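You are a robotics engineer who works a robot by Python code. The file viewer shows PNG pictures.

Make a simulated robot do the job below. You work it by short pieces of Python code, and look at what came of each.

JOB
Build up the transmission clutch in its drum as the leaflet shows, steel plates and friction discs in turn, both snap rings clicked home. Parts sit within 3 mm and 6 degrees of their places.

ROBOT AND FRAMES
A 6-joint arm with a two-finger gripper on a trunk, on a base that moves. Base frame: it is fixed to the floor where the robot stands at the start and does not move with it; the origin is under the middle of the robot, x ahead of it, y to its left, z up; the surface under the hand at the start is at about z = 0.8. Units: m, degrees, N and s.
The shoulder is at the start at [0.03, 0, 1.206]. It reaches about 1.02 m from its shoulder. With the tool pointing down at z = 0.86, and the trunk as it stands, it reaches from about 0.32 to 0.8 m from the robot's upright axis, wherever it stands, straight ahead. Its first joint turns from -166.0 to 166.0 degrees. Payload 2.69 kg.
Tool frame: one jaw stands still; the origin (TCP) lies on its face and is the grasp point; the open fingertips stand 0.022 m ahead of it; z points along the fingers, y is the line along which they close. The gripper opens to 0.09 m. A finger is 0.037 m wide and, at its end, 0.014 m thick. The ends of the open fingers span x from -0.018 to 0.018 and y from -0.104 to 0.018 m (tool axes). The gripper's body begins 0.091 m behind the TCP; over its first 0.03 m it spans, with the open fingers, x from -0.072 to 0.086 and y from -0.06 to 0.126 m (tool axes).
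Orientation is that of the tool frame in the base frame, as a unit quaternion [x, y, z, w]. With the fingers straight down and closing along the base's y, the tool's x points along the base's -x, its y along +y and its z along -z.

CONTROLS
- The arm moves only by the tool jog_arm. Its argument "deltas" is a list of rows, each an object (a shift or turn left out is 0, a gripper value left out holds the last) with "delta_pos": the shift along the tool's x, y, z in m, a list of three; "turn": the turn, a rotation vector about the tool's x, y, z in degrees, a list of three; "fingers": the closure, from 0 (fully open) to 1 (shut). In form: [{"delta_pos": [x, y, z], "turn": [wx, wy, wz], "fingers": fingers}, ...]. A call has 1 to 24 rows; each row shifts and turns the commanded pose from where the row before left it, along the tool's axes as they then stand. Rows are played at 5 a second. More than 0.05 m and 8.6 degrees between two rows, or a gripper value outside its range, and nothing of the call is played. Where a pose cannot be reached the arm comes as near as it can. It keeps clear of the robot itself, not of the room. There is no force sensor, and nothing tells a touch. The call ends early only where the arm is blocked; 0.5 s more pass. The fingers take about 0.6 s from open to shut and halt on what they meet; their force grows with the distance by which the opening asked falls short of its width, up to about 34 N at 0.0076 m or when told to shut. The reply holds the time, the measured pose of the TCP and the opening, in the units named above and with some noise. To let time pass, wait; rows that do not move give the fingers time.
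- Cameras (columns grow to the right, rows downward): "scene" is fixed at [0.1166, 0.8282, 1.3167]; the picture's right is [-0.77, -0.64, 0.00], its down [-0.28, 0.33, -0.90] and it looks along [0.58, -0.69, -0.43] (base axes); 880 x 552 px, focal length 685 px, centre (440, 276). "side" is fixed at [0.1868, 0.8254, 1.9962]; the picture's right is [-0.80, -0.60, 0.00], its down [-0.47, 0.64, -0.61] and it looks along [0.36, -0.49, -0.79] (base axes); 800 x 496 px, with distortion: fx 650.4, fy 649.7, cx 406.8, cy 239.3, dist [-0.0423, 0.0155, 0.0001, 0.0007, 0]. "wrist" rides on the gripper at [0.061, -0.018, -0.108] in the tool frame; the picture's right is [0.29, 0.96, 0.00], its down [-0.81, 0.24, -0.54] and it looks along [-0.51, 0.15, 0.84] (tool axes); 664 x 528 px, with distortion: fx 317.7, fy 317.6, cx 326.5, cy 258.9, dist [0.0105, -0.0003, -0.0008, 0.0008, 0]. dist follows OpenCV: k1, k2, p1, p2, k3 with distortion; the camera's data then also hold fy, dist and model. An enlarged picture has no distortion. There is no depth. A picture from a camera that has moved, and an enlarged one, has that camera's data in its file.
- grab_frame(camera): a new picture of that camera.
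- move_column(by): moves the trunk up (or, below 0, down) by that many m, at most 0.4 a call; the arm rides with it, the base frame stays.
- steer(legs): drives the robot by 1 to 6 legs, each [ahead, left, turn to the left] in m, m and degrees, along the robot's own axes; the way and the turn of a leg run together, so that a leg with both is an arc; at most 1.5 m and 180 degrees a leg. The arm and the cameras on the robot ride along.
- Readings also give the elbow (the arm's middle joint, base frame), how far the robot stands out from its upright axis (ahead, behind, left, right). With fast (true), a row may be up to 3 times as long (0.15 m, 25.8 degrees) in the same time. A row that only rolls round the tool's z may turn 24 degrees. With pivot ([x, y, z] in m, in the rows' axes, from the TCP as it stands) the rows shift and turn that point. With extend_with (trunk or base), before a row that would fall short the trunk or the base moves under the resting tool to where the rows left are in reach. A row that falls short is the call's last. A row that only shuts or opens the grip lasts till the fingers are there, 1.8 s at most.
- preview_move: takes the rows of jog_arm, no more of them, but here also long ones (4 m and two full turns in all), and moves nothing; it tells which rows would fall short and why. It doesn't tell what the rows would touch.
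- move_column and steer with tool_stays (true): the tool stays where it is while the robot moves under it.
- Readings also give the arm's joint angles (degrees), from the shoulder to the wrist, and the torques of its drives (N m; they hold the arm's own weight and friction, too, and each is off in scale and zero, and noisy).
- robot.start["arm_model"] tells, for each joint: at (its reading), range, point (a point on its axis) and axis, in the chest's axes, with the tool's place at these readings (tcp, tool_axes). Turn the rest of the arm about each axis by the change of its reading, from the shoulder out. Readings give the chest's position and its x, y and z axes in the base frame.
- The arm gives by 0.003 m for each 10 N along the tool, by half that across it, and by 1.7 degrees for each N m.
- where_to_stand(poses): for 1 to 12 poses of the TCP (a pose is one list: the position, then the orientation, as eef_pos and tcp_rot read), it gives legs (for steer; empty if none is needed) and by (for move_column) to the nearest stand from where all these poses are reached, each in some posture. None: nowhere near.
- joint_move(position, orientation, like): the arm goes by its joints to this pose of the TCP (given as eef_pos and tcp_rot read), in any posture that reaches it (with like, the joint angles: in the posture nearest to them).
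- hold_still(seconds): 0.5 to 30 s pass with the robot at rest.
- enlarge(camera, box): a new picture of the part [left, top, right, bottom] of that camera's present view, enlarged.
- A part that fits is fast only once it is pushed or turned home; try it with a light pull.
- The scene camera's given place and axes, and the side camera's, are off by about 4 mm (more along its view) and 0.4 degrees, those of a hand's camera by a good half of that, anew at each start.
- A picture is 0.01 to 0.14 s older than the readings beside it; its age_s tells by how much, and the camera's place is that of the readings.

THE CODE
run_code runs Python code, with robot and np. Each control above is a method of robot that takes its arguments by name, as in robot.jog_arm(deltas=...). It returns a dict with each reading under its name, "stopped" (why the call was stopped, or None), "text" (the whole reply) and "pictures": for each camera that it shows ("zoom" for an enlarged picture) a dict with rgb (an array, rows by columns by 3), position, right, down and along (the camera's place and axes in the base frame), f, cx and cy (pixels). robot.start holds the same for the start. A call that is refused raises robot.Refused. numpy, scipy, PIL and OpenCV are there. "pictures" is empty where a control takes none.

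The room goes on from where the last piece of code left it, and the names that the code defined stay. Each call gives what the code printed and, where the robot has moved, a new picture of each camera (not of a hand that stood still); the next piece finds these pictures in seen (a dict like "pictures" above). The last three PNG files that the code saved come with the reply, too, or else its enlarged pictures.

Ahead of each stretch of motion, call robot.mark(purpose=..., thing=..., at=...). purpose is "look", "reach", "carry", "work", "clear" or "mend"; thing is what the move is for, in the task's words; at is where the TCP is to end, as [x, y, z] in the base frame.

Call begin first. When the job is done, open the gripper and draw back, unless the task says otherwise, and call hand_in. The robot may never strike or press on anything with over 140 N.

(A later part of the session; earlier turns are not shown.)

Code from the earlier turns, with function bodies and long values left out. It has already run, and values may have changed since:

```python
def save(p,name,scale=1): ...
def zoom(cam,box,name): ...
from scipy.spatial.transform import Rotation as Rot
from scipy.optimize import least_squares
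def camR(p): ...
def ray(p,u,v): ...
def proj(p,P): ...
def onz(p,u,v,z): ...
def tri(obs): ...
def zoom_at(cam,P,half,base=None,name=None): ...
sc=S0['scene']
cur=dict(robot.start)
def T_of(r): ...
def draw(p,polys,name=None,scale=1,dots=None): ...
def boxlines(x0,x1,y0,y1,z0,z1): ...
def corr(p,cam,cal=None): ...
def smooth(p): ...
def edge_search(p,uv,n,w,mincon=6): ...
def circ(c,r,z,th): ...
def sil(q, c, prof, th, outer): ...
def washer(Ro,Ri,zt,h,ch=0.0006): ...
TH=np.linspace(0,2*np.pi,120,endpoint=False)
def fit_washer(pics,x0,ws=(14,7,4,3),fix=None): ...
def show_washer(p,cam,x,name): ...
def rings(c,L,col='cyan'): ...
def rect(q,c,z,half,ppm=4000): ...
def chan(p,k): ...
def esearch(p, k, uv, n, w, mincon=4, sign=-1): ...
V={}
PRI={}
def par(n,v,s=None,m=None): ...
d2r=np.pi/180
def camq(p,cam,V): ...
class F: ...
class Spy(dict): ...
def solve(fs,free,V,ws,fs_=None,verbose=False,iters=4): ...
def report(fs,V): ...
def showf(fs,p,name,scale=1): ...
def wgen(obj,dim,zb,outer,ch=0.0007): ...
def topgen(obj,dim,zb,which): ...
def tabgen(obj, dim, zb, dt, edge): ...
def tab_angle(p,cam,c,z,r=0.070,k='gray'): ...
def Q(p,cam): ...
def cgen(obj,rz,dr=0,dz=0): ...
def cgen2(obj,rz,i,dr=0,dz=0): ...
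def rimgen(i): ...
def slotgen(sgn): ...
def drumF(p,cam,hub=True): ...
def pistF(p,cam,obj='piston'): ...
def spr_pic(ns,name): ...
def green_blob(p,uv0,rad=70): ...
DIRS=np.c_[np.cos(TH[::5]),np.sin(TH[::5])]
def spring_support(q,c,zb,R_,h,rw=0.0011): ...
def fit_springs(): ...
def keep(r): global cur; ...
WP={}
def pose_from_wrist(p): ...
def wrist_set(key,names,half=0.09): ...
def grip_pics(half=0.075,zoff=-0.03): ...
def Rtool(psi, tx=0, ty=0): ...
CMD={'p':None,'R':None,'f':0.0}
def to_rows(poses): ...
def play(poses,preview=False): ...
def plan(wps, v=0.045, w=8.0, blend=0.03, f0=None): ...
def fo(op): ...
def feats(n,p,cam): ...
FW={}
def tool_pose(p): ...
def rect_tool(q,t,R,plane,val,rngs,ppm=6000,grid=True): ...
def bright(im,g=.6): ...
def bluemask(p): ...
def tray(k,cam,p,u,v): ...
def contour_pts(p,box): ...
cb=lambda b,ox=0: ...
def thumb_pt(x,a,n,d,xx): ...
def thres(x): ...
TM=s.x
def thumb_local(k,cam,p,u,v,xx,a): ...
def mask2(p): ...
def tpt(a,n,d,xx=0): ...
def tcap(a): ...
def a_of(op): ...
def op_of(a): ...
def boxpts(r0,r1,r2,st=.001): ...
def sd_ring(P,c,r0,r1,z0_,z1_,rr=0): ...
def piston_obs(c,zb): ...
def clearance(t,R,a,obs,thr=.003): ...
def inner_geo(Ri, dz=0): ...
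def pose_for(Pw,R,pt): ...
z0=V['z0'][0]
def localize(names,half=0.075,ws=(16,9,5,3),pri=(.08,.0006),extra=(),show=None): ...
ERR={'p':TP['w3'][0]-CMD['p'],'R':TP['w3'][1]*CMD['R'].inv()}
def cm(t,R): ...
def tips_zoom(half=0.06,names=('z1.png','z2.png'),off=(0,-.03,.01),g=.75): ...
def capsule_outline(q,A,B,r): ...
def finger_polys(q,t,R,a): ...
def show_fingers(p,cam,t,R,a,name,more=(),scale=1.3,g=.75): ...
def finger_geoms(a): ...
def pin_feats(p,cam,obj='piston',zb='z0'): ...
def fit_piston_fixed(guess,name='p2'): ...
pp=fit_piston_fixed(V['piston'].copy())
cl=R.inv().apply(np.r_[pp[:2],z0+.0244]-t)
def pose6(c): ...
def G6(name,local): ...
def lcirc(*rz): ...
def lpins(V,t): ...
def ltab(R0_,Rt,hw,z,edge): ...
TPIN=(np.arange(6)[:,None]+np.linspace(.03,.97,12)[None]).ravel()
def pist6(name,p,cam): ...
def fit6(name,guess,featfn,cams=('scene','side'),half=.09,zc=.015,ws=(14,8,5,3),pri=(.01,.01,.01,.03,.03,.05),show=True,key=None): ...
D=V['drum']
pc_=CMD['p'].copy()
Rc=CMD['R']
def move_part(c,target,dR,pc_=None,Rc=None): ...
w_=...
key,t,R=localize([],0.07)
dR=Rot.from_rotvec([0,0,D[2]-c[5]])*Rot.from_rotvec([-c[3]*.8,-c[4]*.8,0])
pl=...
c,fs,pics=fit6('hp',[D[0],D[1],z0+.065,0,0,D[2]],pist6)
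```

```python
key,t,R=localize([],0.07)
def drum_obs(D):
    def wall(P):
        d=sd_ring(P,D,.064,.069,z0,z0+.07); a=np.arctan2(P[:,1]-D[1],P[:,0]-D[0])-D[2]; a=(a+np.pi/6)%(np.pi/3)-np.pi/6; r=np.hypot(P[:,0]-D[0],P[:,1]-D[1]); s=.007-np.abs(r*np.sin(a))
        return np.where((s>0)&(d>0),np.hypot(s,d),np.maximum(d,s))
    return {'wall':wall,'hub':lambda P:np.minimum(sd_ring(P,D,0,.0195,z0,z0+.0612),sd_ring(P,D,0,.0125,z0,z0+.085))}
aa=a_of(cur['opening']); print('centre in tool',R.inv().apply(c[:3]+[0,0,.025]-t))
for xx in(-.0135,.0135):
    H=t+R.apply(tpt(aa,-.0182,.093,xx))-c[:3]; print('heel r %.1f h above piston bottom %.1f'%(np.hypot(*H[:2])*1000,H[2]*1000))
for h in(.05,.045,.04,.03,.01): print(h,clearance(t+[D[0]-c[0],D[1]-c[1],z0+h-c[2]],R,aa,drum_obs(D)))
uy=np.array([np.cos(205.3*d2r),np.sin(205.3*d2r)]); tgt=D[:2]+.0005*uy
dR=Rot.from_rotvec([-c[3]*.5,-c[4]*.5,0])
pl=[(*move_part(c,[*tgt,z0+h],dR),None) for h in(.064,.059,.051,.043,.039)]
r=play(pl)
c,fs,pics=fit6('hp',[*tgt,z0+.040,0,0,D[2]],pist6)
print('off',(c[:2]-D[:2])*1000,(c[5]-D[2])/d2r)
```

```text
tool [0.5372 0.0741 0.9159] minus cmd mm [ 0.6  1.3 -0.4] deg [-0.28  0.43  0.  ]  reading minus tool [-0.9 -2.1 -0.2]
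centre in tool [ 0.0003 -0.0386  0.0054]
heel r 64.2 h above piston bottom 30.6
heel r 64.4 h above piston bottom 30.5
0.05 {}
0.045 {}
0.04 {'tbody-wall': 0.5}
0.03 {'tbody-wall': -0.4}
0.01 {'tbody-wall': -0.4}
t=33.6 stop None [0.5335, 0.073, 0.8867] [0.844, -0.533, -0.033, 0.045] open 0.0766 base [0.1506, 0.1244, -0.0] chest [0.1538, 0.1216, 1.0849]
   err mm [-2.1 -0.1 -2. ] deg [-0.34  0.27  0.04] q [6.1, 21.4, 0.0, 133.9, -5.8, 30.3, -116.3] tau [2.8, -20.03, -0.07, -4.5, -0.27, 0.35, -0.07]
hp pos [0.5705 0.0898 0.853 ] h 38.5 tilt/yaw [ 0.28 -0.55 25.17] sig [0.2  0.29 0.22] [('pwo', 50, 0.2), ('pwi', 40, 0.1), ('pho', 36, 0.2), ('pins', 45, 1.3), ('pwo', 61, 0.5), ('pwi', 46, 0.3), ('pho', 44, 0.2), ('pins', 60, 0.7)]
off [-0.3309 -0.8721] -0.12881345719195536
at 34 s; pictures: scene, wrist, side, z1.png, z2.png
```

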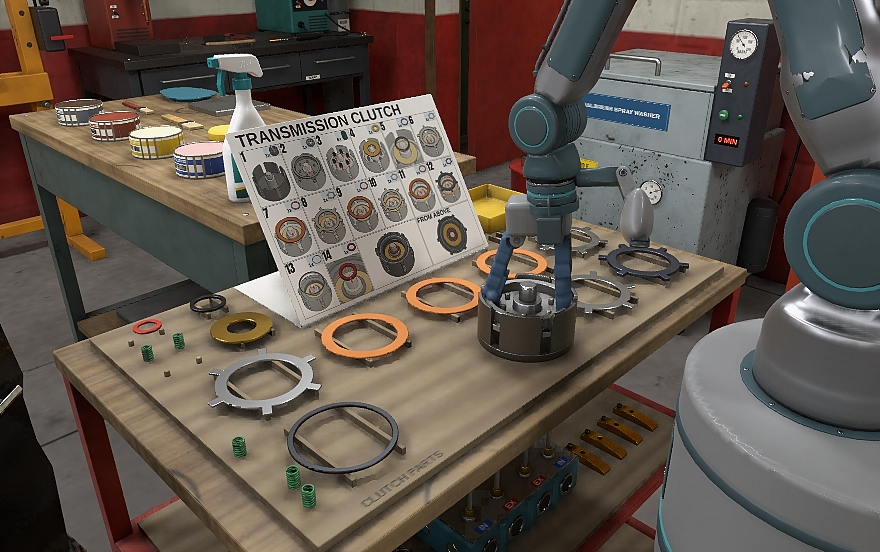

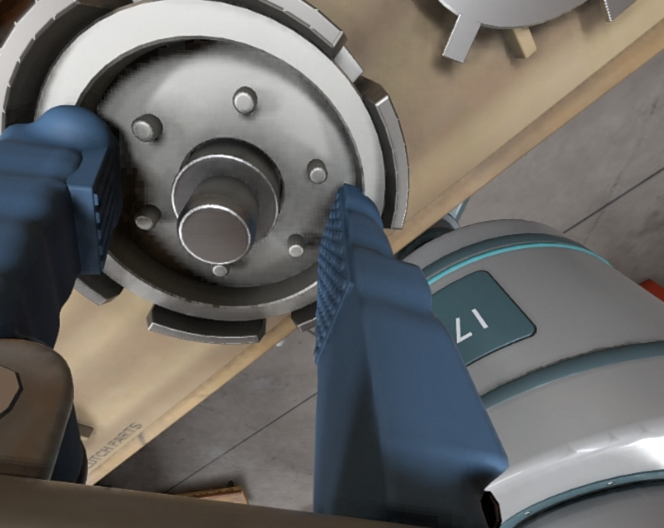

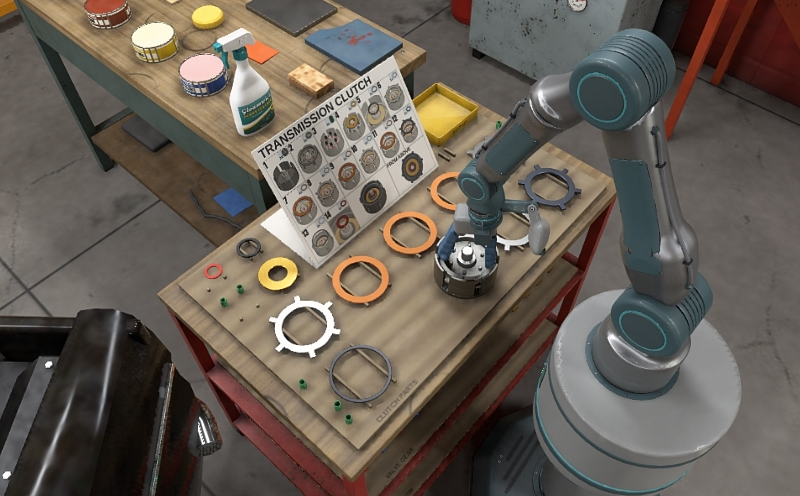

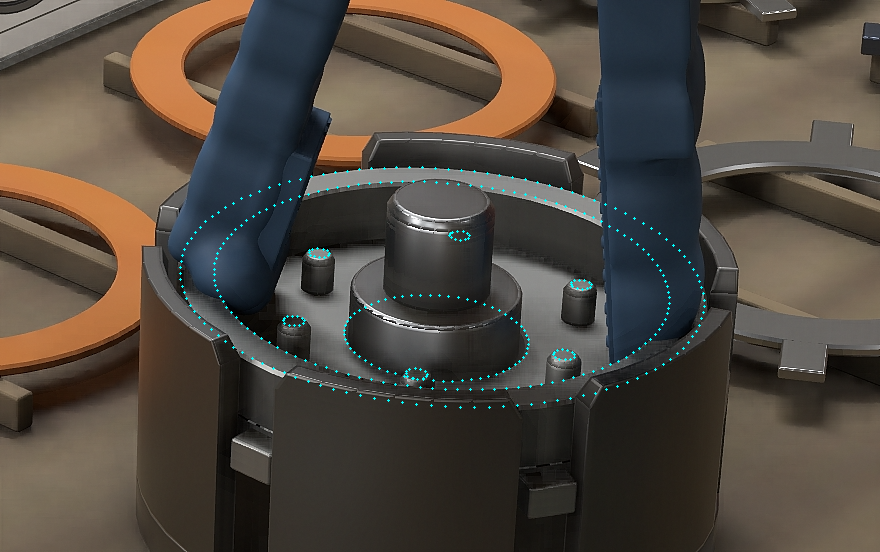

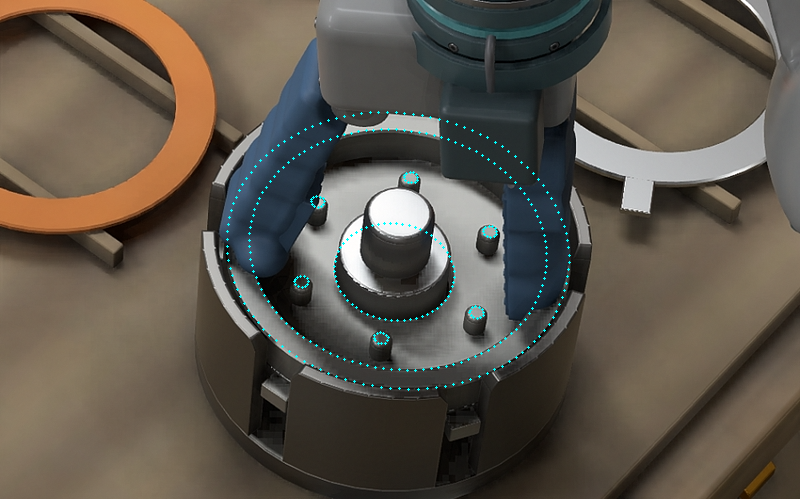

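```python
I3=Rot.identity(); pc0=CMD['p'].copy(); Rc=CMD['R']; c0=c.copy()
mp=lambda h:(pc0+[0,.0003,z0+h-c0[2]],Rc,None)
r=play([mp(.034),mp(.028)])
if r['eef_pos'][2]-CMD['p'][2]<.0025:
    r=play([mp(.022),mp(.015),mp(.011),mp(.0092)])
c,fs,pics=fit6('hp',[*c0[:2],z0+.010,0,0,D[2]],pist6)
print('off',(c[:2]-D[:2])*1000,(c[5]-D[2])/d2r)
print('tray',onz(Q(sc,'scene'),540,215,z0),onz(Q(sc,'scene'),489,234,z0)); SP=fit_springs()
```

```text
t=36.4 stop None [0.5356, 0.0727, 0.8779] [0.844, -0.533, -0.033, 0.045] open 0.0766 base [0.1506, 0.1243, -0.0] chest [0.1539, 0.1217, 1.0849]
   err mm [-0.  -0.7 -0.3] deg [-0.34  0.27  0.04] q [6.2, 22.8, 0.0, 134.1, -6.0, 28.7, -116.2] tau [3.02, -20.64, -0.21, -4.73, -0.28, 0.26, -0.02]
t=37.6 stop None [0.5356, 0.0718, 0.8613] [0.844, -0.533, -0.036, 0.046] open 0.076 base [0.1506, 0.1243, -0.0] chest [0.153, 0.1216, 1.0851]
   err mm [-0.  -1.6  1.9] deg [-0.25  0.62  0.03] q [6.1, 25.5, 0.0, 133.7, -6.5, 26.9, -115.5] tau [2.3, -17.04, -0.31, -4.72, -0.33, -0.6, -0.09]
hp pos [0.5706 0.0897 0.8263] h 11.8 tilt/yaw [ 0.5  -0.08 25.32] sig [0.29 0.43 0.42] [('pwo', 18, 1.8), ('pwi', 26, 1.6), ('pho', 10, 1.2), ('pins', 36, 1.0), ('pwo', 15, 0.9), ('pwi', 26, 2.0), ('pho', 42, 0.2), ('pins', 48, 0.4)]
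off [-0.2691 -1.0116] 0.017824588030413084
tray [ 0.8247 -0.3532  0.8145] [ 0.8446 -0.1986  0.8145]
sp1 [0.556  0.5048 0.8147 0.0069 0.0207] [0.556  0.5049 0.007  0.0207] 1.11
sp2 [0.589  0.4973 0.8147 0.007  0.0212] [0.589  0.4973 0.007  0.0212] 0.44
sp3 [0.6726 0.5039 0.8154 0.007  0.0197] [0.6728 0.5038 0.007  0.0201] 0.9
sp4 [0.9316 0.4665 0.8159 0.007  0.0196] [0.9324 0.4662 0.0069 0.0202] 0.78
sp5 [0.928  0.4217 0.8157 0.007  0.0198] [0.9287 0.4214 0.0069 0.0203] 0.8
sp6 [ 0.7584 -0.3509  0.816   0.007   0.0201] [ 0.759  -0.3521  0.0068  0.0207] 0.75
at 38 s; pictures: scene, wrist, side, z1.png, z2.png
```

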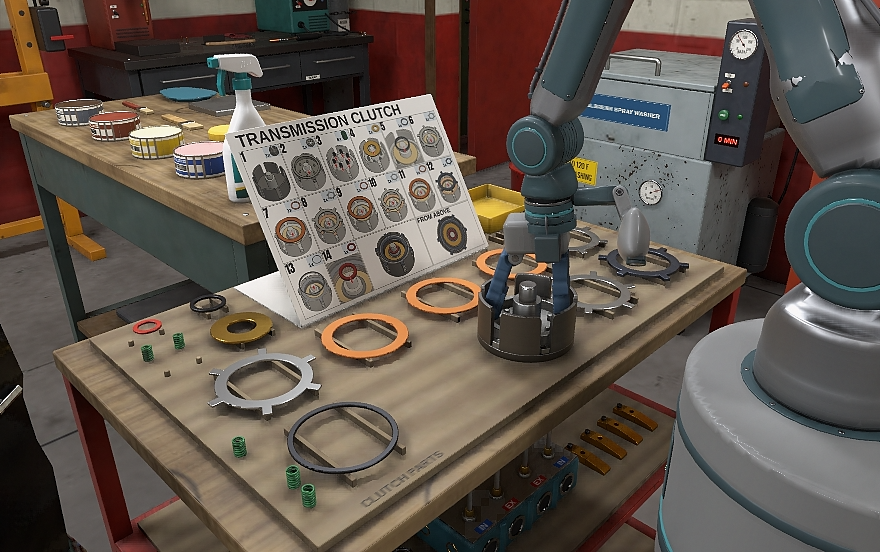

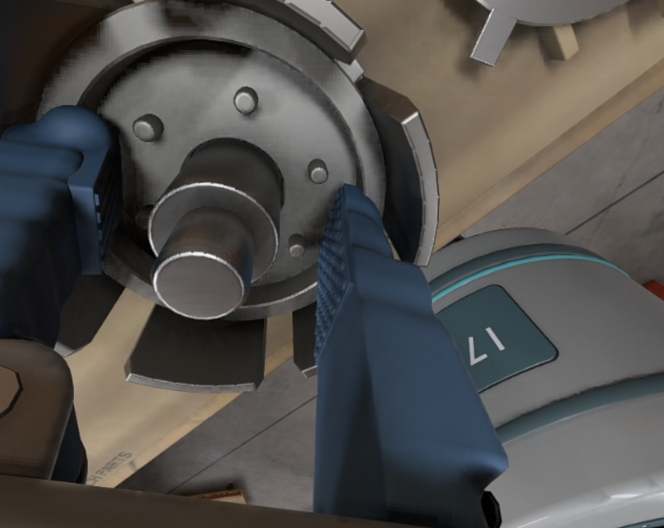

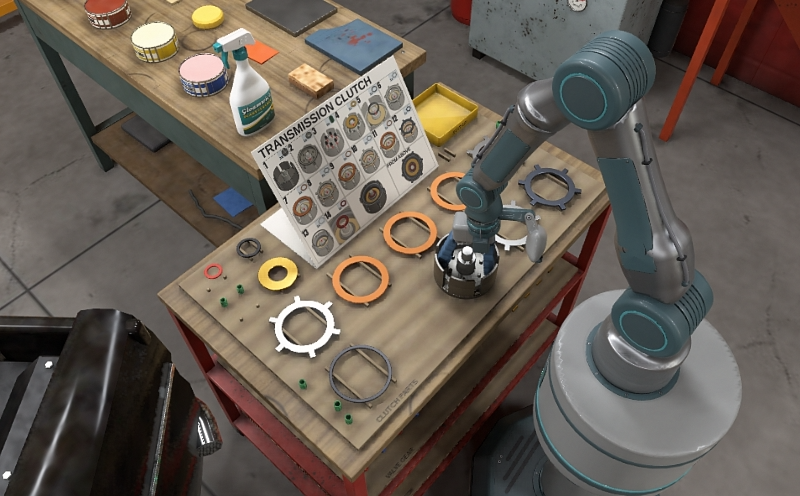

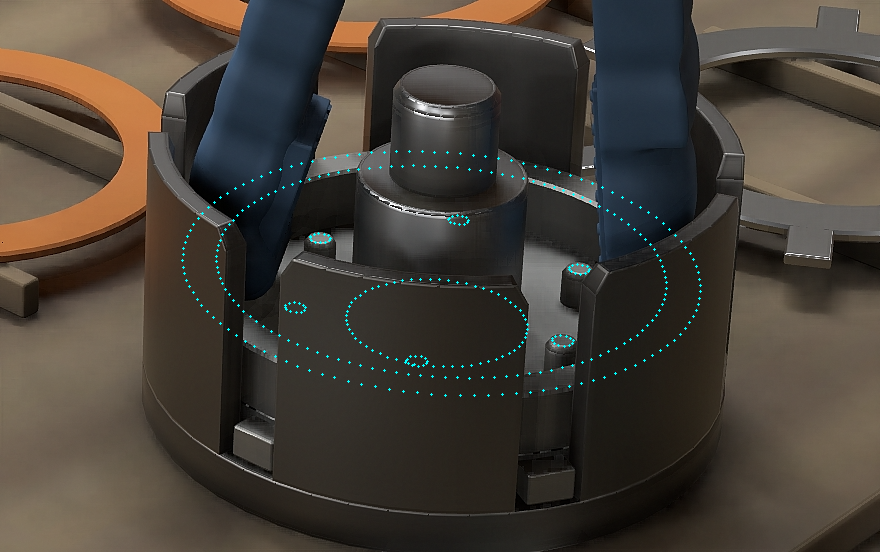

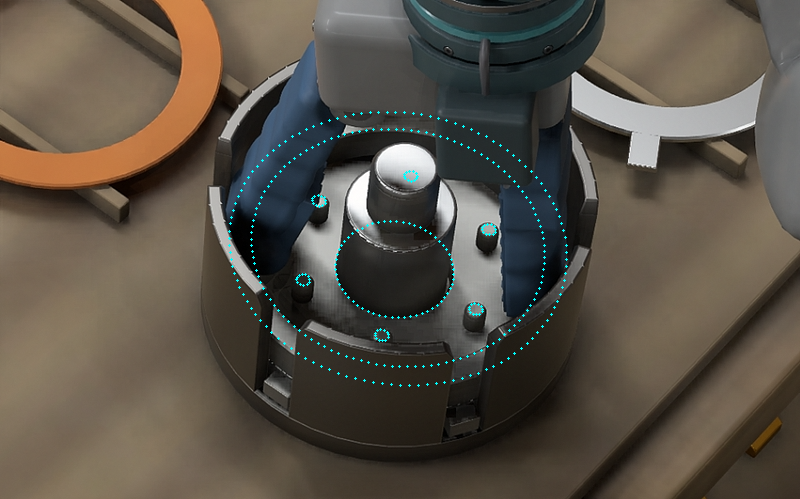

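```python
pc_=CMD['p'].copy(); Rc=CMD['R']; u3=np.r_[uy,0]
robot.mark(purpose='clear',thing='piston',at=[float(v) for v in pc_+[0,0,.08]])
p1=pc_-.0048*u3+[0,0,.003]
r=play([(pc_+[0,0,.001],Rc,None),(pc_+[0,0,.001],Rc,fo(.066)),(p1,Rc,None),(p1+[0,0,.010],Rc,None),(p1+[0,0,.035],Rc,None),(p1+[0,0,.07],Rc,None)])
SPT=np.array([-.0006,-.0056,.0273])   # bottom centre of a gripped spring, tool frame
def spring_pick_pose(xy,psi,gap=.0013):
    R=Rtool(psi); return pose_for([xy[0],xy[1],z0],R,SPT+[0,-gap,0]),R
ERR['p']=np.array([.0003,.0014,-.0002]); ERR['R']=Rot.from_rotvec(np.array([-.15,.05,-.05])*d2r)
tg,Rg=spring_pick_pose(SP['sp6'],210.3)
robot.mark(purpose='reach',thing='spring',at=[float(v) for v in tg])
ph,Rh=cm(tg+[0,0,.024],Rg)
pl=plan([(CMD['p']+[.005,-.02,.018],Rc,None,.04),(ph+[-.01,.03,.06],Rh,fo(.028)),(ph+[0,0,.02],Rh,None,.03),(ph,Rh,None,.02)]); play(pl,True); r=play(pl)
```

```text
t=40.4 stop None [0.5389, 0.0747, 0.9324] [0.844, -0.533, -0.033, 0.041] open 0.066 base [0.1506, 0.1244, -0.0] chest [0.1532, 0.1215, 1.0849]
   err mm [-1.1 -0.8  0. ] deg [0.05 0.03 0.03] q [5.9, 15.5, 0.0, 132.2, -4.1, 38.0, -117.9] tau [1.59, -16.12, -0.25, -5.86, -0.22, 0.08, -0.02]
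14 rows: every row is in reach
t=44.3 stop None [0.7521, -0.358, 0.8655] [0.866, -0.5, -0.002, -0.002] open 0.028 base [0.1506, 0.1243, -0.0] chest [0.1541, 0.1181, 1.0838]
   err mm [-1.  -0.5 -0.5] deg [ 0.16  0.14 -0.35] q [40.2, 64.9, 0.0, 49.0, 0.2, 66.2, -160.3] tau [1.2, -36.01, -0.14, -8.96, -0.09, -0.05, -0.06]
at 44 s; pictures: scene, wrist, side
```

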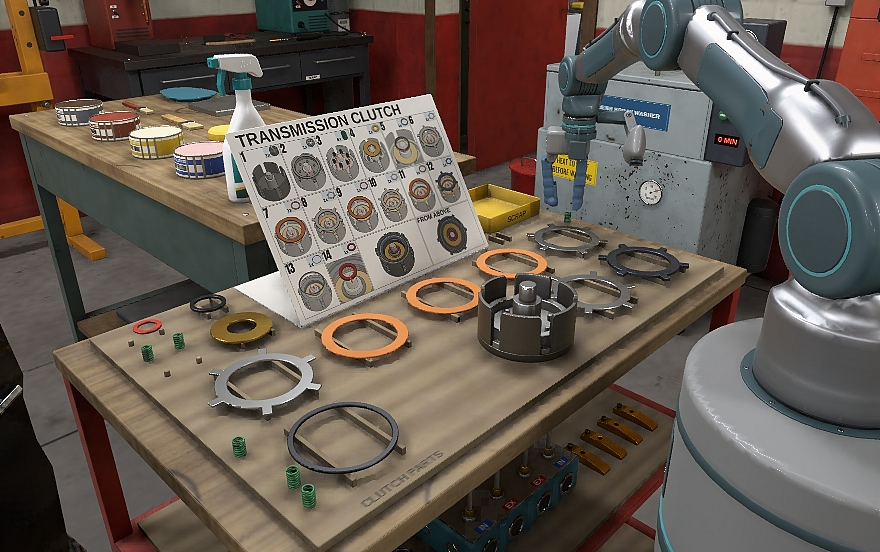

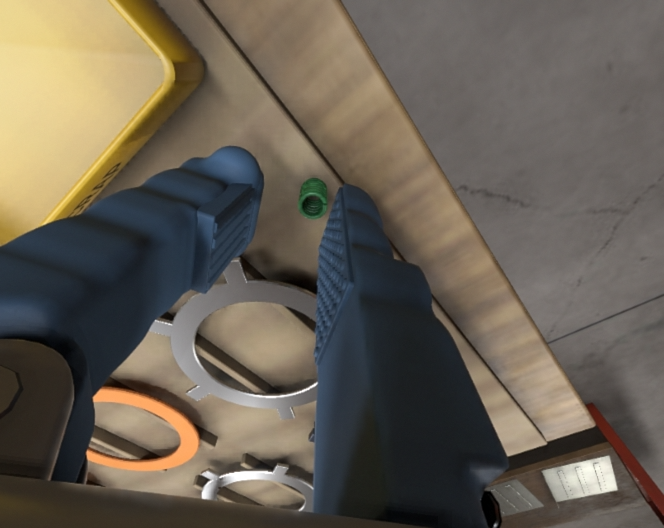

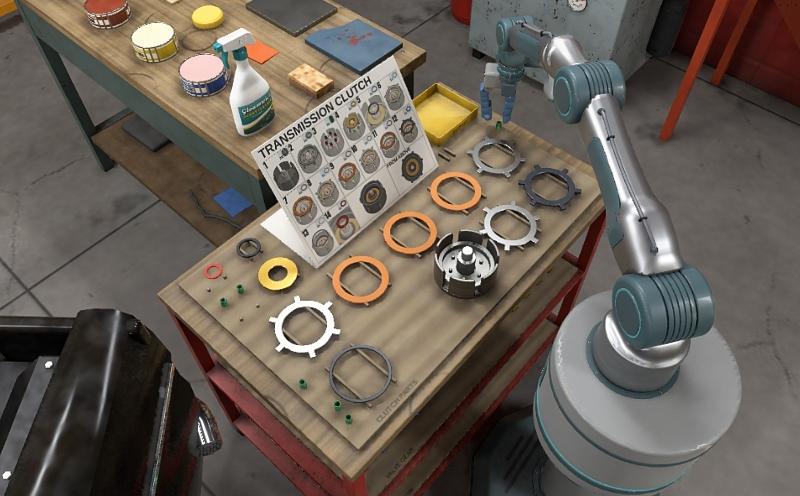

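```python
def spring_obs(p,cam,P):
    q=Q(p,cam); return q,(green_blob(p,proj(q,P)[0])@DIRS.T).max(0)+.5
def locate_spring(xy,key,cams=('wrist',),zb=None,show=True):
    zb=z0+.0003 if zb is None else zb; P=np.r_[xy[:2],zb+.01]; obs=[];pics=[]
    for cam in cams:
        if cam=='wrist': p=zoom_at('wrist',P,.02,base=WP[key]['full']); p['pk']=key
        else: p=zoom_at(cam,P,.03)
        obs.append(spring_obs(p,cam,P)); pics.append(p)
    f=lambda x:np.r_[np.concatenate([(spring_support(q,x[:2],zb,x[2],x[3])-s)/(q['f']/((P-q['position'])@q['along'])*1e-3) for q,s in obs]),(x[2]-.007)*1e3,(x[3]-.0205)*2e3]
    s=least_squares(f,[xy[0],xy[1],.007,.0205],x_scale=1e-3,loss='soft_l1',f_scale=.15)
    print('spring',cams,s.x,'rms mm',np.std(s.fun).round(2))
    if show: draw(obs[0][0],rings(s.x,[(.007,zb+.001),(.007,zb+.0195)]),'z3.png')
    return s.x[:2]
key,t,R=localize(['st3','fr3'],0.085,pri=(.1,.0015))
xy=locate_spring(SP['sp6'],key); xy2=locate_spring(SP['sp6'],key,cams=('scene','side'),show=False)
A_,B_=tips_zoom(0.05,names=None,off=(0,-.01,.01)); aa=a_of(cur['opening'])
show_fingers(A_,'scene',t,R,aa,'z1.png');show_fingers(WP[key]['full'],'wrist',t,R,aa,'z2.png',scale=2)
def refit_drum():
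    ps=zoom_at('scene',[*V['drum'][:2],z0+.04],.1); pd_=zoom_at('side',[*V['drum'][:2],z0+.04],.1)
    old=V['drum'].copy(); fs=drumF(ps,'scene',False)+[f for f in drumF(pd_,'side')]; PRI['drum']=(old.copy(),np.array([1,1,1e-4])); solve(fs,['drum'],V,(6,3,3)); print('drum moved',((V['drum']-old)[:2]*1000).round(2),V['drum']); return ps,pd_
DP=refit_drum(); D=V['drum']
c,fs,pics=fit6('hp',[*D[:2],z0+.010,0,0,D[2]],pist6,show=False,pri=(.01,.01,.01,.002,.002,.05),ws=(8,5,3))
```

```text
w13 corr [-0.    0.02 -0.  ] [-2.18  2.15 -0.07] [('st3o', 34, 0.3), ('st3i', 32, 0.2), ('st3t0', 15, 1.4), ('st3t1', 4, 0.3), ('st3t2', 15, 0.6), ('fr3o', 77, 0.6), ('fr3i', 85, 0.8)]
   tool [ 0.7539 -0.3553  0.8659] minus cmd mm [ 0.8  2.2 -0.2] deg [ 0.21  0.1  -0.19]  reading minus tool [-1.8 -2.7 -0.4]
spring ('wrist',) [ 0.7589 -0.3518  0.007   0.0205] rms mm 0.08
spring ('scene', 'side') [ 0.759  -0.352   0.0069  0.0205] rms mm 0.37
drum moved [-0.05 -0.01] [0.5708 0.0907 0.4416]
hp pos [0.5711 0.0883 0.8243] h 9.8 tilt/yaw [-0.01 -0.01 25.33] sig [0.19 0.3  0.3 ] [('pwo', 15, 0.6), ('pwi', 33, 0.2), ('pho', 13, 0.7), ('pins', 23, 2.2), ('pwo', 73, 0.3), ('pwi', 89, 0.3), ('pho', 40, 0.2), ('pins', 60, 0.6)]
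at 44 s; pictures: z3.png, z1.png, z2.png
```

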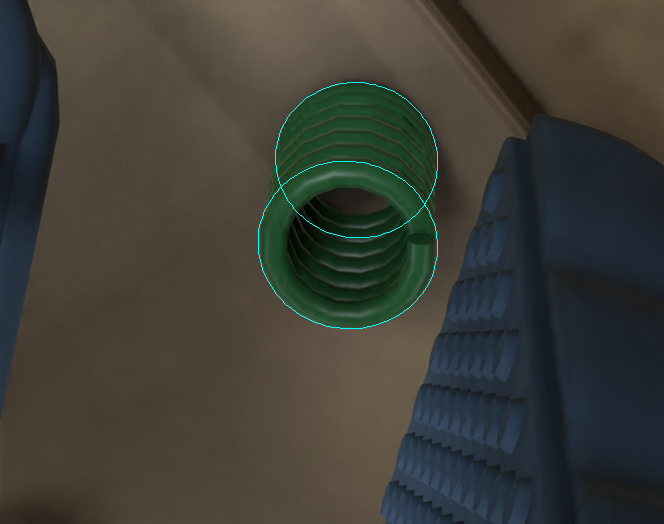

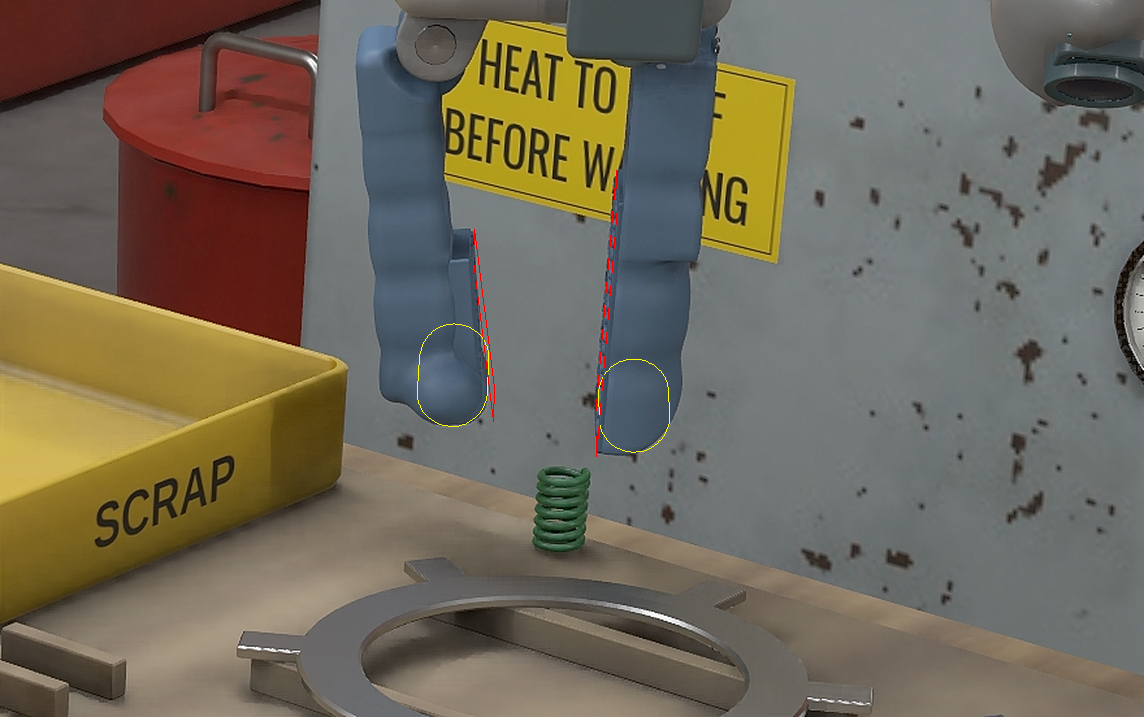

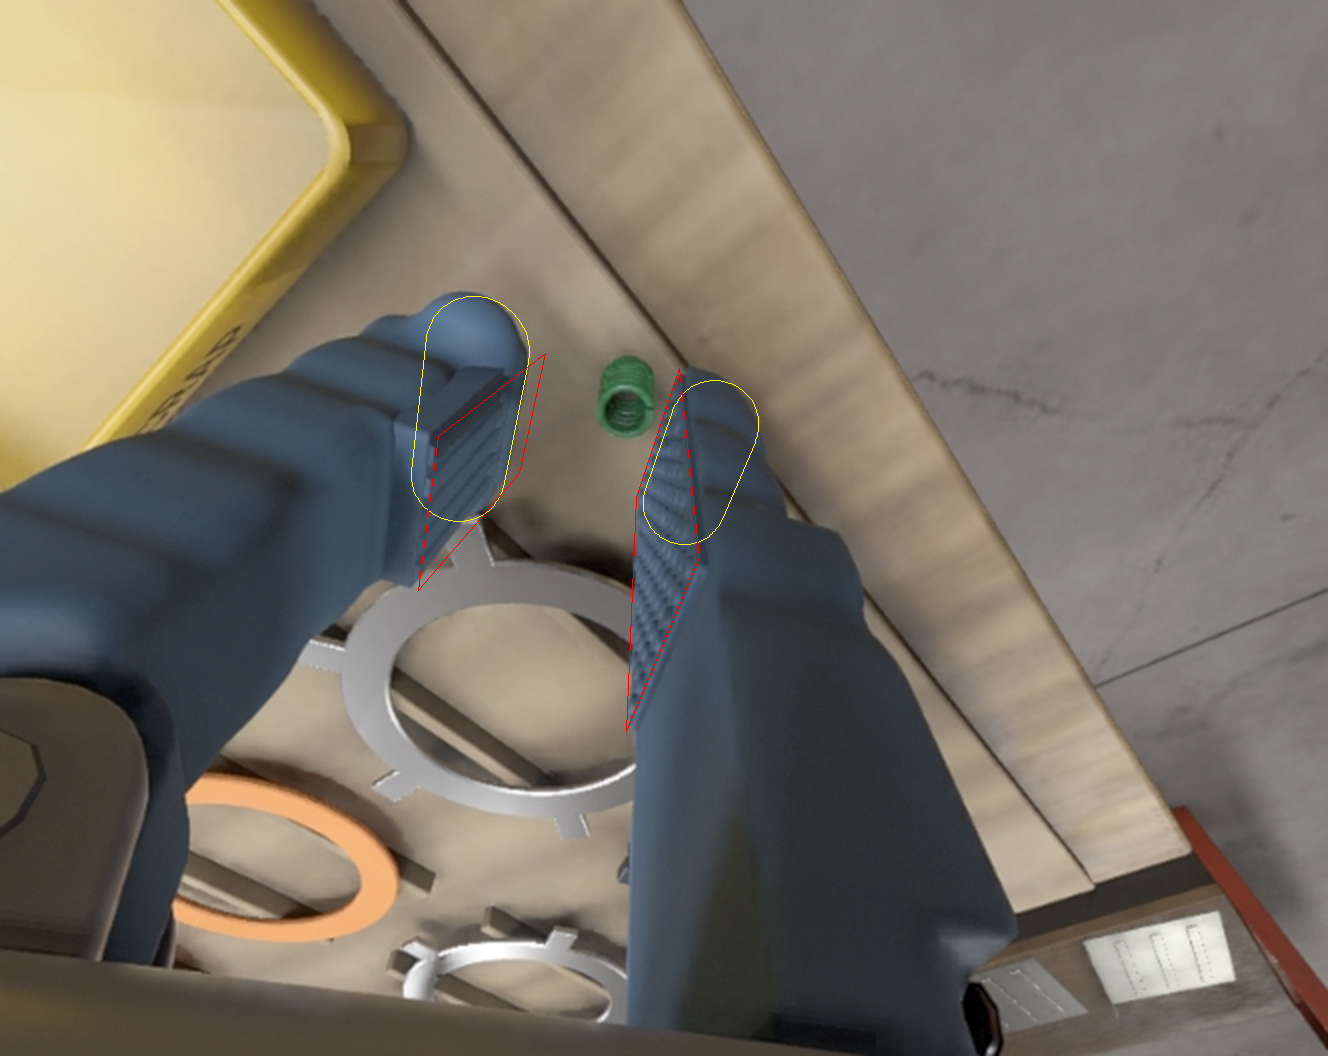

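```python
showf(fs,pics[1],'z3.png')
tg,Rg=spring_pick_pose(xy,210.3); p1,R1=cm(tg,Rg); print('corr',(p1-CMD['p'])*1000)
r=play([(p1+[0,0,.016],R1,None),(p1+[0,0,.006],R1,None),(p1,R1,None),(p1,R1,None),(p1,R1,fo(.0125))])
robot.mark(purpose='carry',thing='spring',at=[0.583,0.053,0.871])
r=play([(p1+[0,0,h],R1,None) for h in(.004,.014,.028)])
key,t,R=localize(['st3'],0.085,pri=(.1,.0015))
A_,B_=tips_zoom(0.05,names=('z1.png','z2.png'),off=(0,-.01,.01))
```

```text
corr [ -0.6757  -0.5199 -24.0492]
t=45.9 stop None [0.7522, -0.3584, 0.8424] [0.869, -0.495, 0.0, 0.004] open 0.0128 base [0.1506, 0.1243, -0.0] chest [0.154, 0.1182, 1.0839]
   err mm [-0.2 -0.4  0.4] deg [-0.18  0.33  0.18] q [40.1, 66.3, 0.0, 49.8, -0.4, 63.8, -160.4] tau [2.01, -35.4, 0.02, -9.03, -0.16, 0.07, -0.15]
t=47.0 stop None [0.7512, -0.3586, 0.8693] [0.869, -0.495, 0.0, 0.004] open 0.0128 base [0.1506, 0.1243, -0.0] chest [0.1541, 0.1181, 1.0838]
   err mm [-1.2 -0.6 -0.7] deg [-0.18  0.33  0.18] q [40.1, 64.1, 0.0, 49.8, -0.4, 65.9, -160.5] tau [1.92, -35.62, 0.03, -8.59, -0.12, 0.09, -0.06]
w14 corr [ 0.03  0.02 -0.01] [-1.24  1.59 -0.62] [('st3o', 26, 0.7), ('st3i', 62, 1.2), ('st3t0', 8, 1.2), ('st3t1', 4, 1.2)]
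   tool [ 0.7522 -0.3562  0.8716] minus cmd mm [-0.2  1.8  1.7] deg [-0.05  0.31  0.07]  reading minus tool [-1.  -2.4 -2.3]
at 47 s; pictures: scene, wrist, side, z3.png, z1.png, z2.png
```

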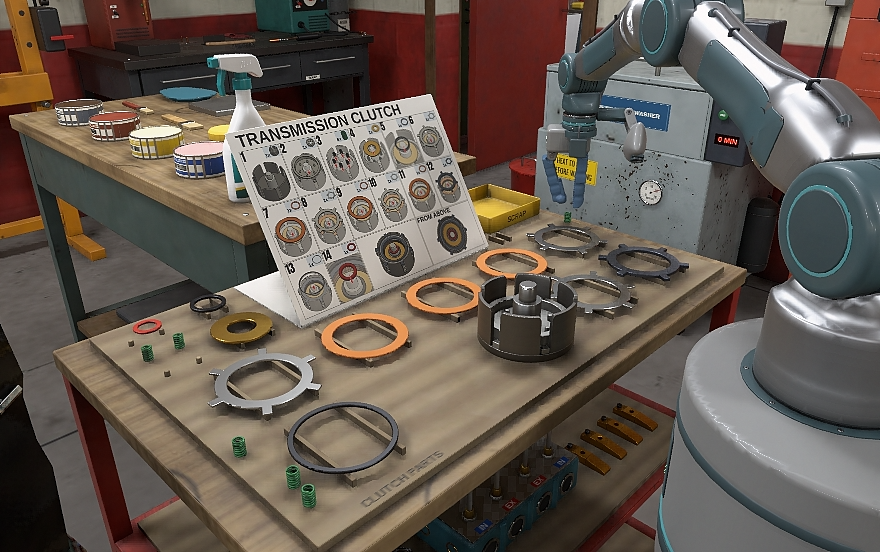

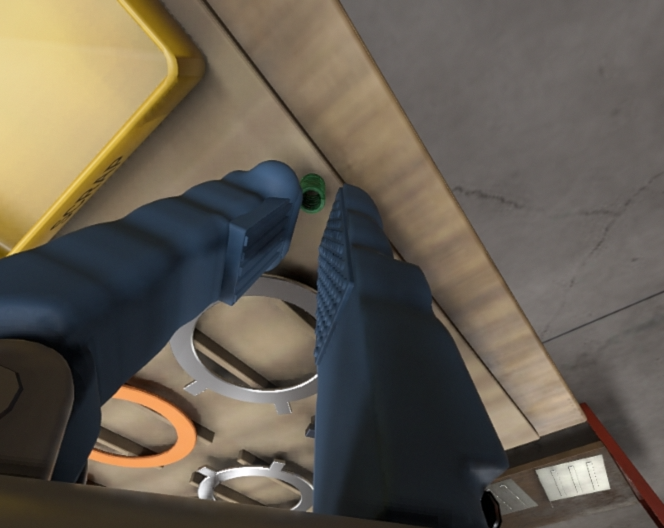

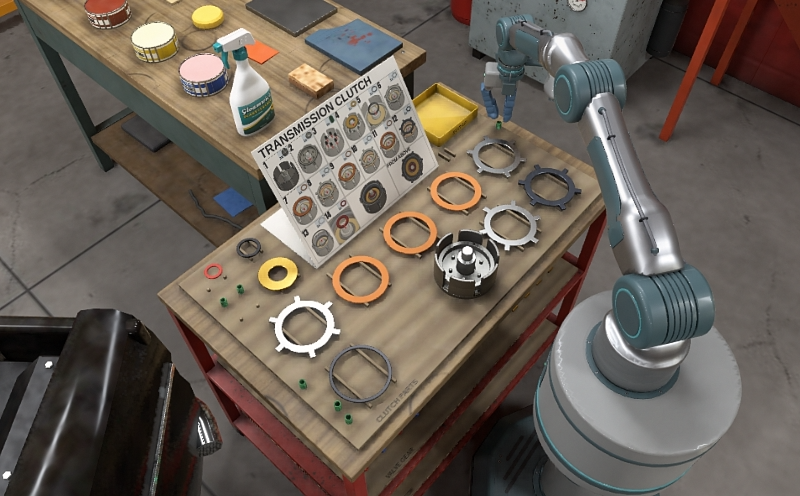

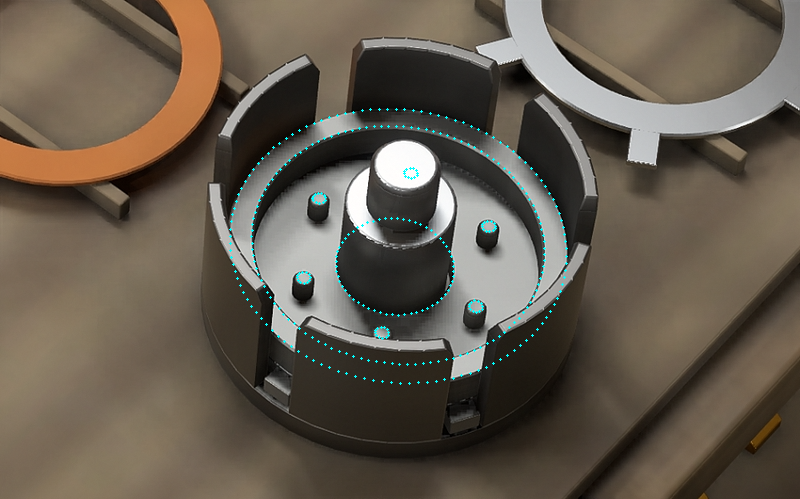

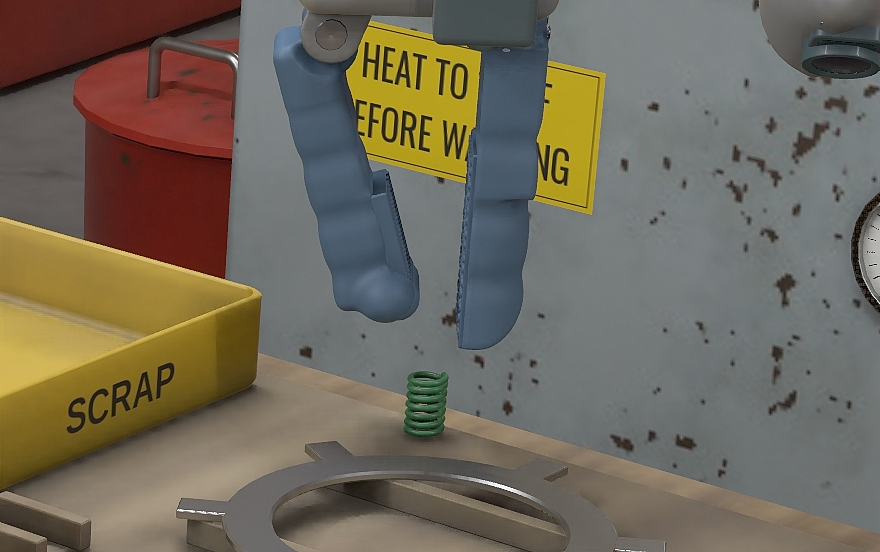

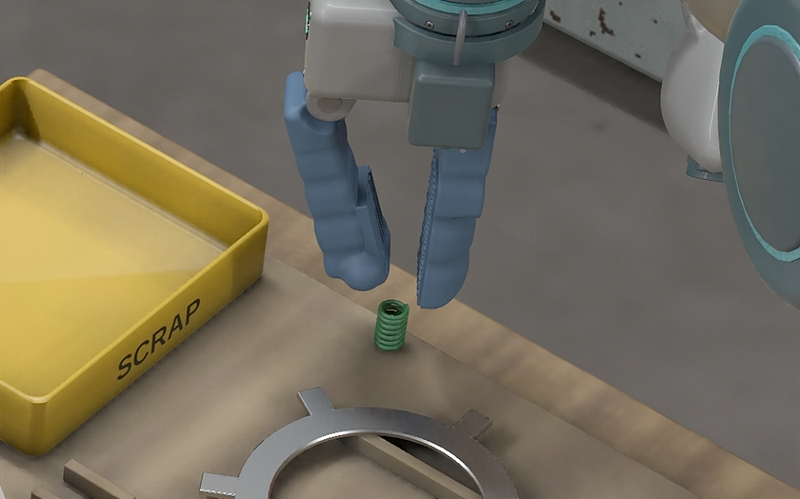

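```python
xy_old=xy.copy(); xy=locate_spring(xy,key,cams=('scene','side'),show=False); print('moved',(xy-xy2)*1000, 'along y_tool',(xy-xy2)@Rg.apply([0,1,0])[:2]*1000)
save(rect_tool(Q(A_,'scene'),t,R,'x',-0.013,((-.05,.025),(-.04,.065)),9000),'z1.png')
SPT=np.array([-.0006,-.0056,.0238])
tg,Rg=spring_pick_pose(xy,210.3); p0=p1.copy(); p1=p0+np.r_[xy-xy_old,-.0035]
robot.mark(purpose='mend',thing='spring',at=[float(v) for v in tg])
r=play([(p1+[0,0,.026],R1,fo(.024)),(p1+[0,0,.017],R1,None),(p1+[0,0,.006],R1,None),(p1,R1,None),(p1,R1,None),(p1,R1,fo(.009))])
key,t,R=localize(['st3'],0.085,pri=(.1,.0015))
A_,B_=tips_zoom(0.05,names=('z2.png','z3.png'),off=(0,-.01,.01))
save(bright(zoom_at('wrist',np.r_[xy,z0+.015],.025,base=WP[key]['full'])['rgb']),'z3.png')
```

```text
spring ('scene', 'side') [ 0.7589 -0.352   0.0069  0.0204] rms mm 0.36
moved [-0.1019 -0.0147] along y_tool 0.09535991575067415
t=49.0 stop None [0.7513, -0.3573, 0.8391] [0.869, -0.494, 0.001, 0.004] open 0.0128 base [0.1506, 0.1243, -0.0] chest [0.1541, 0.1183, 1.0839]
   err mm [-1.1  0.9  0.6] deg [-0.24  0.23  0.27] q [40.1, 66.1, 0.0, 50.7, -0.4, 62.7, -160.5] tau [2.77, -34.37, -0.16, -7.94, -0.24, 0.14, -0.1]
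w15 corr [ 0.    0.01 -0.01] [-1.55  1.52  0.13] [('st3o', 46, 0.2), ('st3i', 38, 0.2), ('st3t0', 8, 0.8), ('st3t1', 4, 0.1), ('st3t2', 9, 0.5)]
   tool [ 0.7521 -0.355   0.8402] minus cmd mm [-0.3  3.2  1.7] deg [-0.32  0.06  0.11]  reading minus tool [-0.8 -2.3 -1.1]
at 49 s; pictures: scene, wrist, side, z1.png, z2.png, z3.png
```

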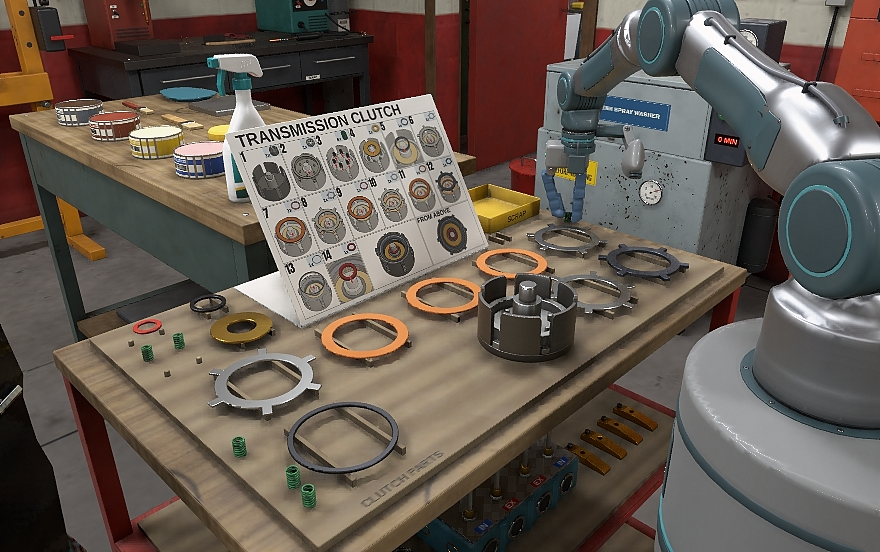

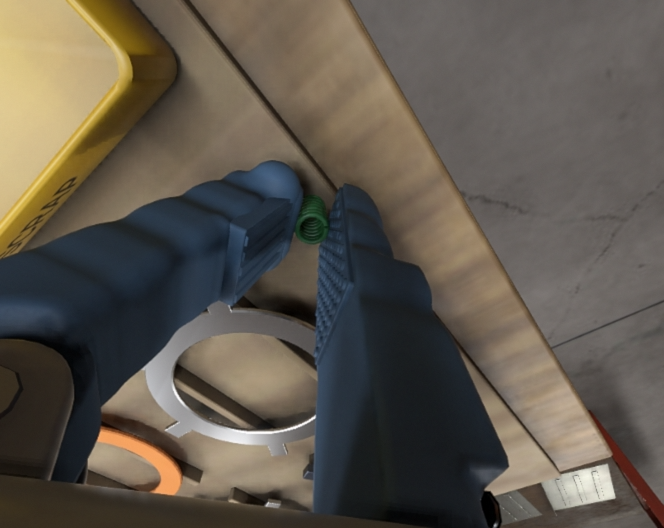

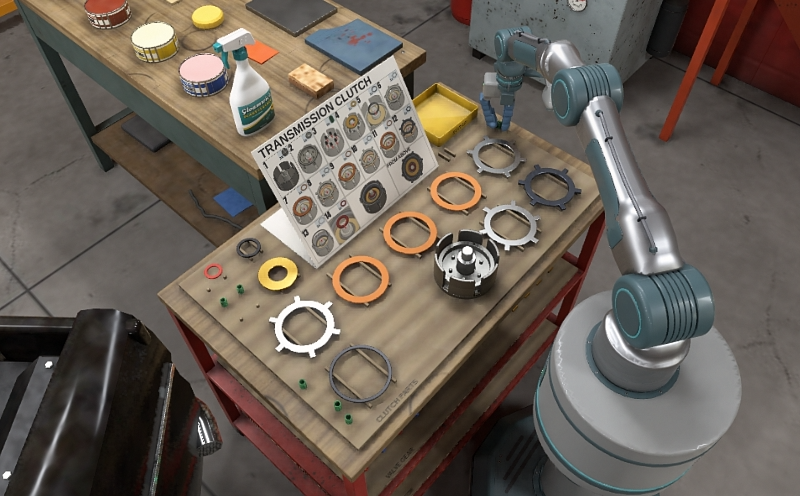

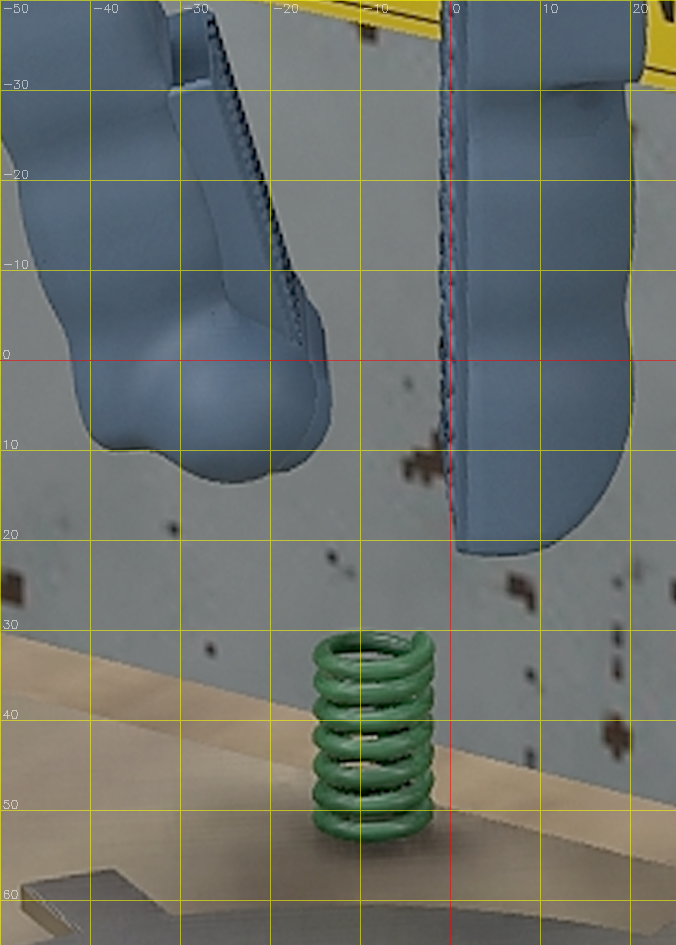

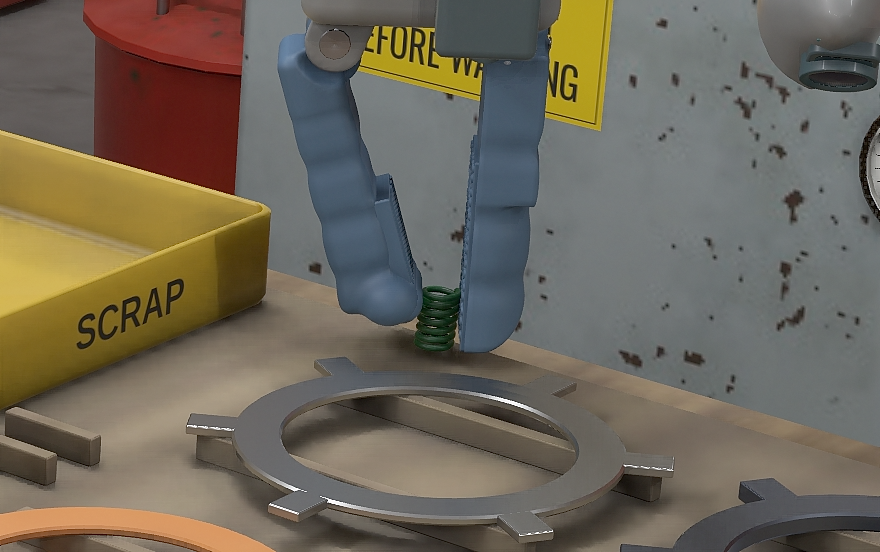

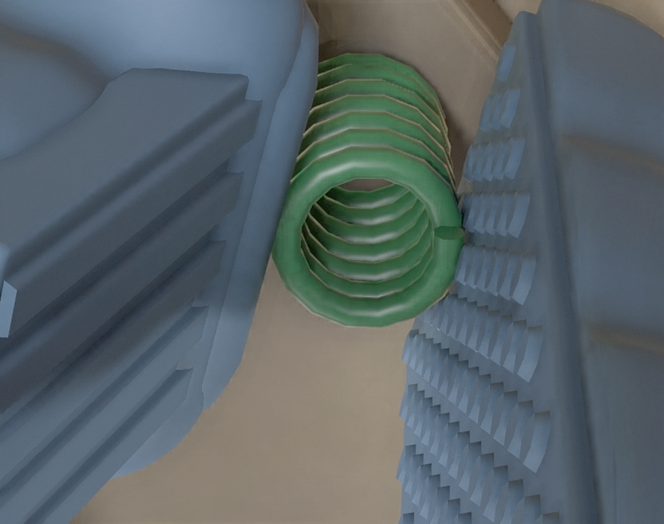

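```python
PIS=np.r_[c[:2],c[5]]
def pin_xy(phi): a=PIS[2]+(phi-25.3)*d2r; return PIS[:2]+.036*np.array([np.cos(a),np.sin(a)])
phi=295.3; Rg=Rtool(phi+5-90)
def spring_pose(xy,h,R,pt=None): return pose_for([xy[0],xy[1],z0+h],R,SPT if pt is None else pt)
ERR['p']=np.array([.0003,.0014,-.0002]); ERR['R']=Rot.from_rotvec(np.array([-.1,.1,0])*d2r)
ph,Rh=cm(spring_pose(pin_xy(phi),.076,Rg),Rg)
robot.mark(purpose='carry',thing='spring',at=[float(v) for v in spring_pose(pin_xy(phi),.032,Rg)])
p1=CMD['p'].copy()
pl=plan([(p1+[0,0,.03],CMD['R'],None,.02),(p1+[-.03,.06,.09],CMD['R'],None),(ph+[.01,-.03,.025],Rh,None),(ph+[0,0,.012],Rh,None,.025),(ph,Rh,None,.012)]); r=play(pl)
key,t,R=localize(['drum'],0.085,pri=(.1,.001),show='z1.png')
A_,B_=tips_zoom(0.04,names=('z2.png','z3.png'),off=(0,-.006,.015))
```

```text
t=53.2 stop None [0.5829, 0.0502, 0.9152] [0.867, -0.499, -0.001, 0.001] open 0.0128 base [0.1506, 0.1244, -0.0] chest [0.1544, 0.122, 1.0856]
   err mm [ 1.3 -0.9  0.7] deg [-0.14  0.26 -0.14] q [10.1, 19.9, 0.0, 128.6, -0.1, 31.5, -130.1] tau [1.9, -17.91, -0.35, -5.81, -0.13, 0.11, -0.06]
w16 corr [0.02 0.04 0.  ] [-1.23  0.47 -0.15] [('rimo', 26, 0.5), ('rimi', 40, 0.3), ('sh', 6, 1.0)]
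   tool [0.5828 0.0527 0.9158] minus cmd mm [1.2 1.6 1.3] deg [-0.05  0.26 -0.21]  reading minus tool [ 0.1 -2.5 -0.6]
at 53 s; pictures: scene, wrist, side, z1.png, z2.png, z3.png
```

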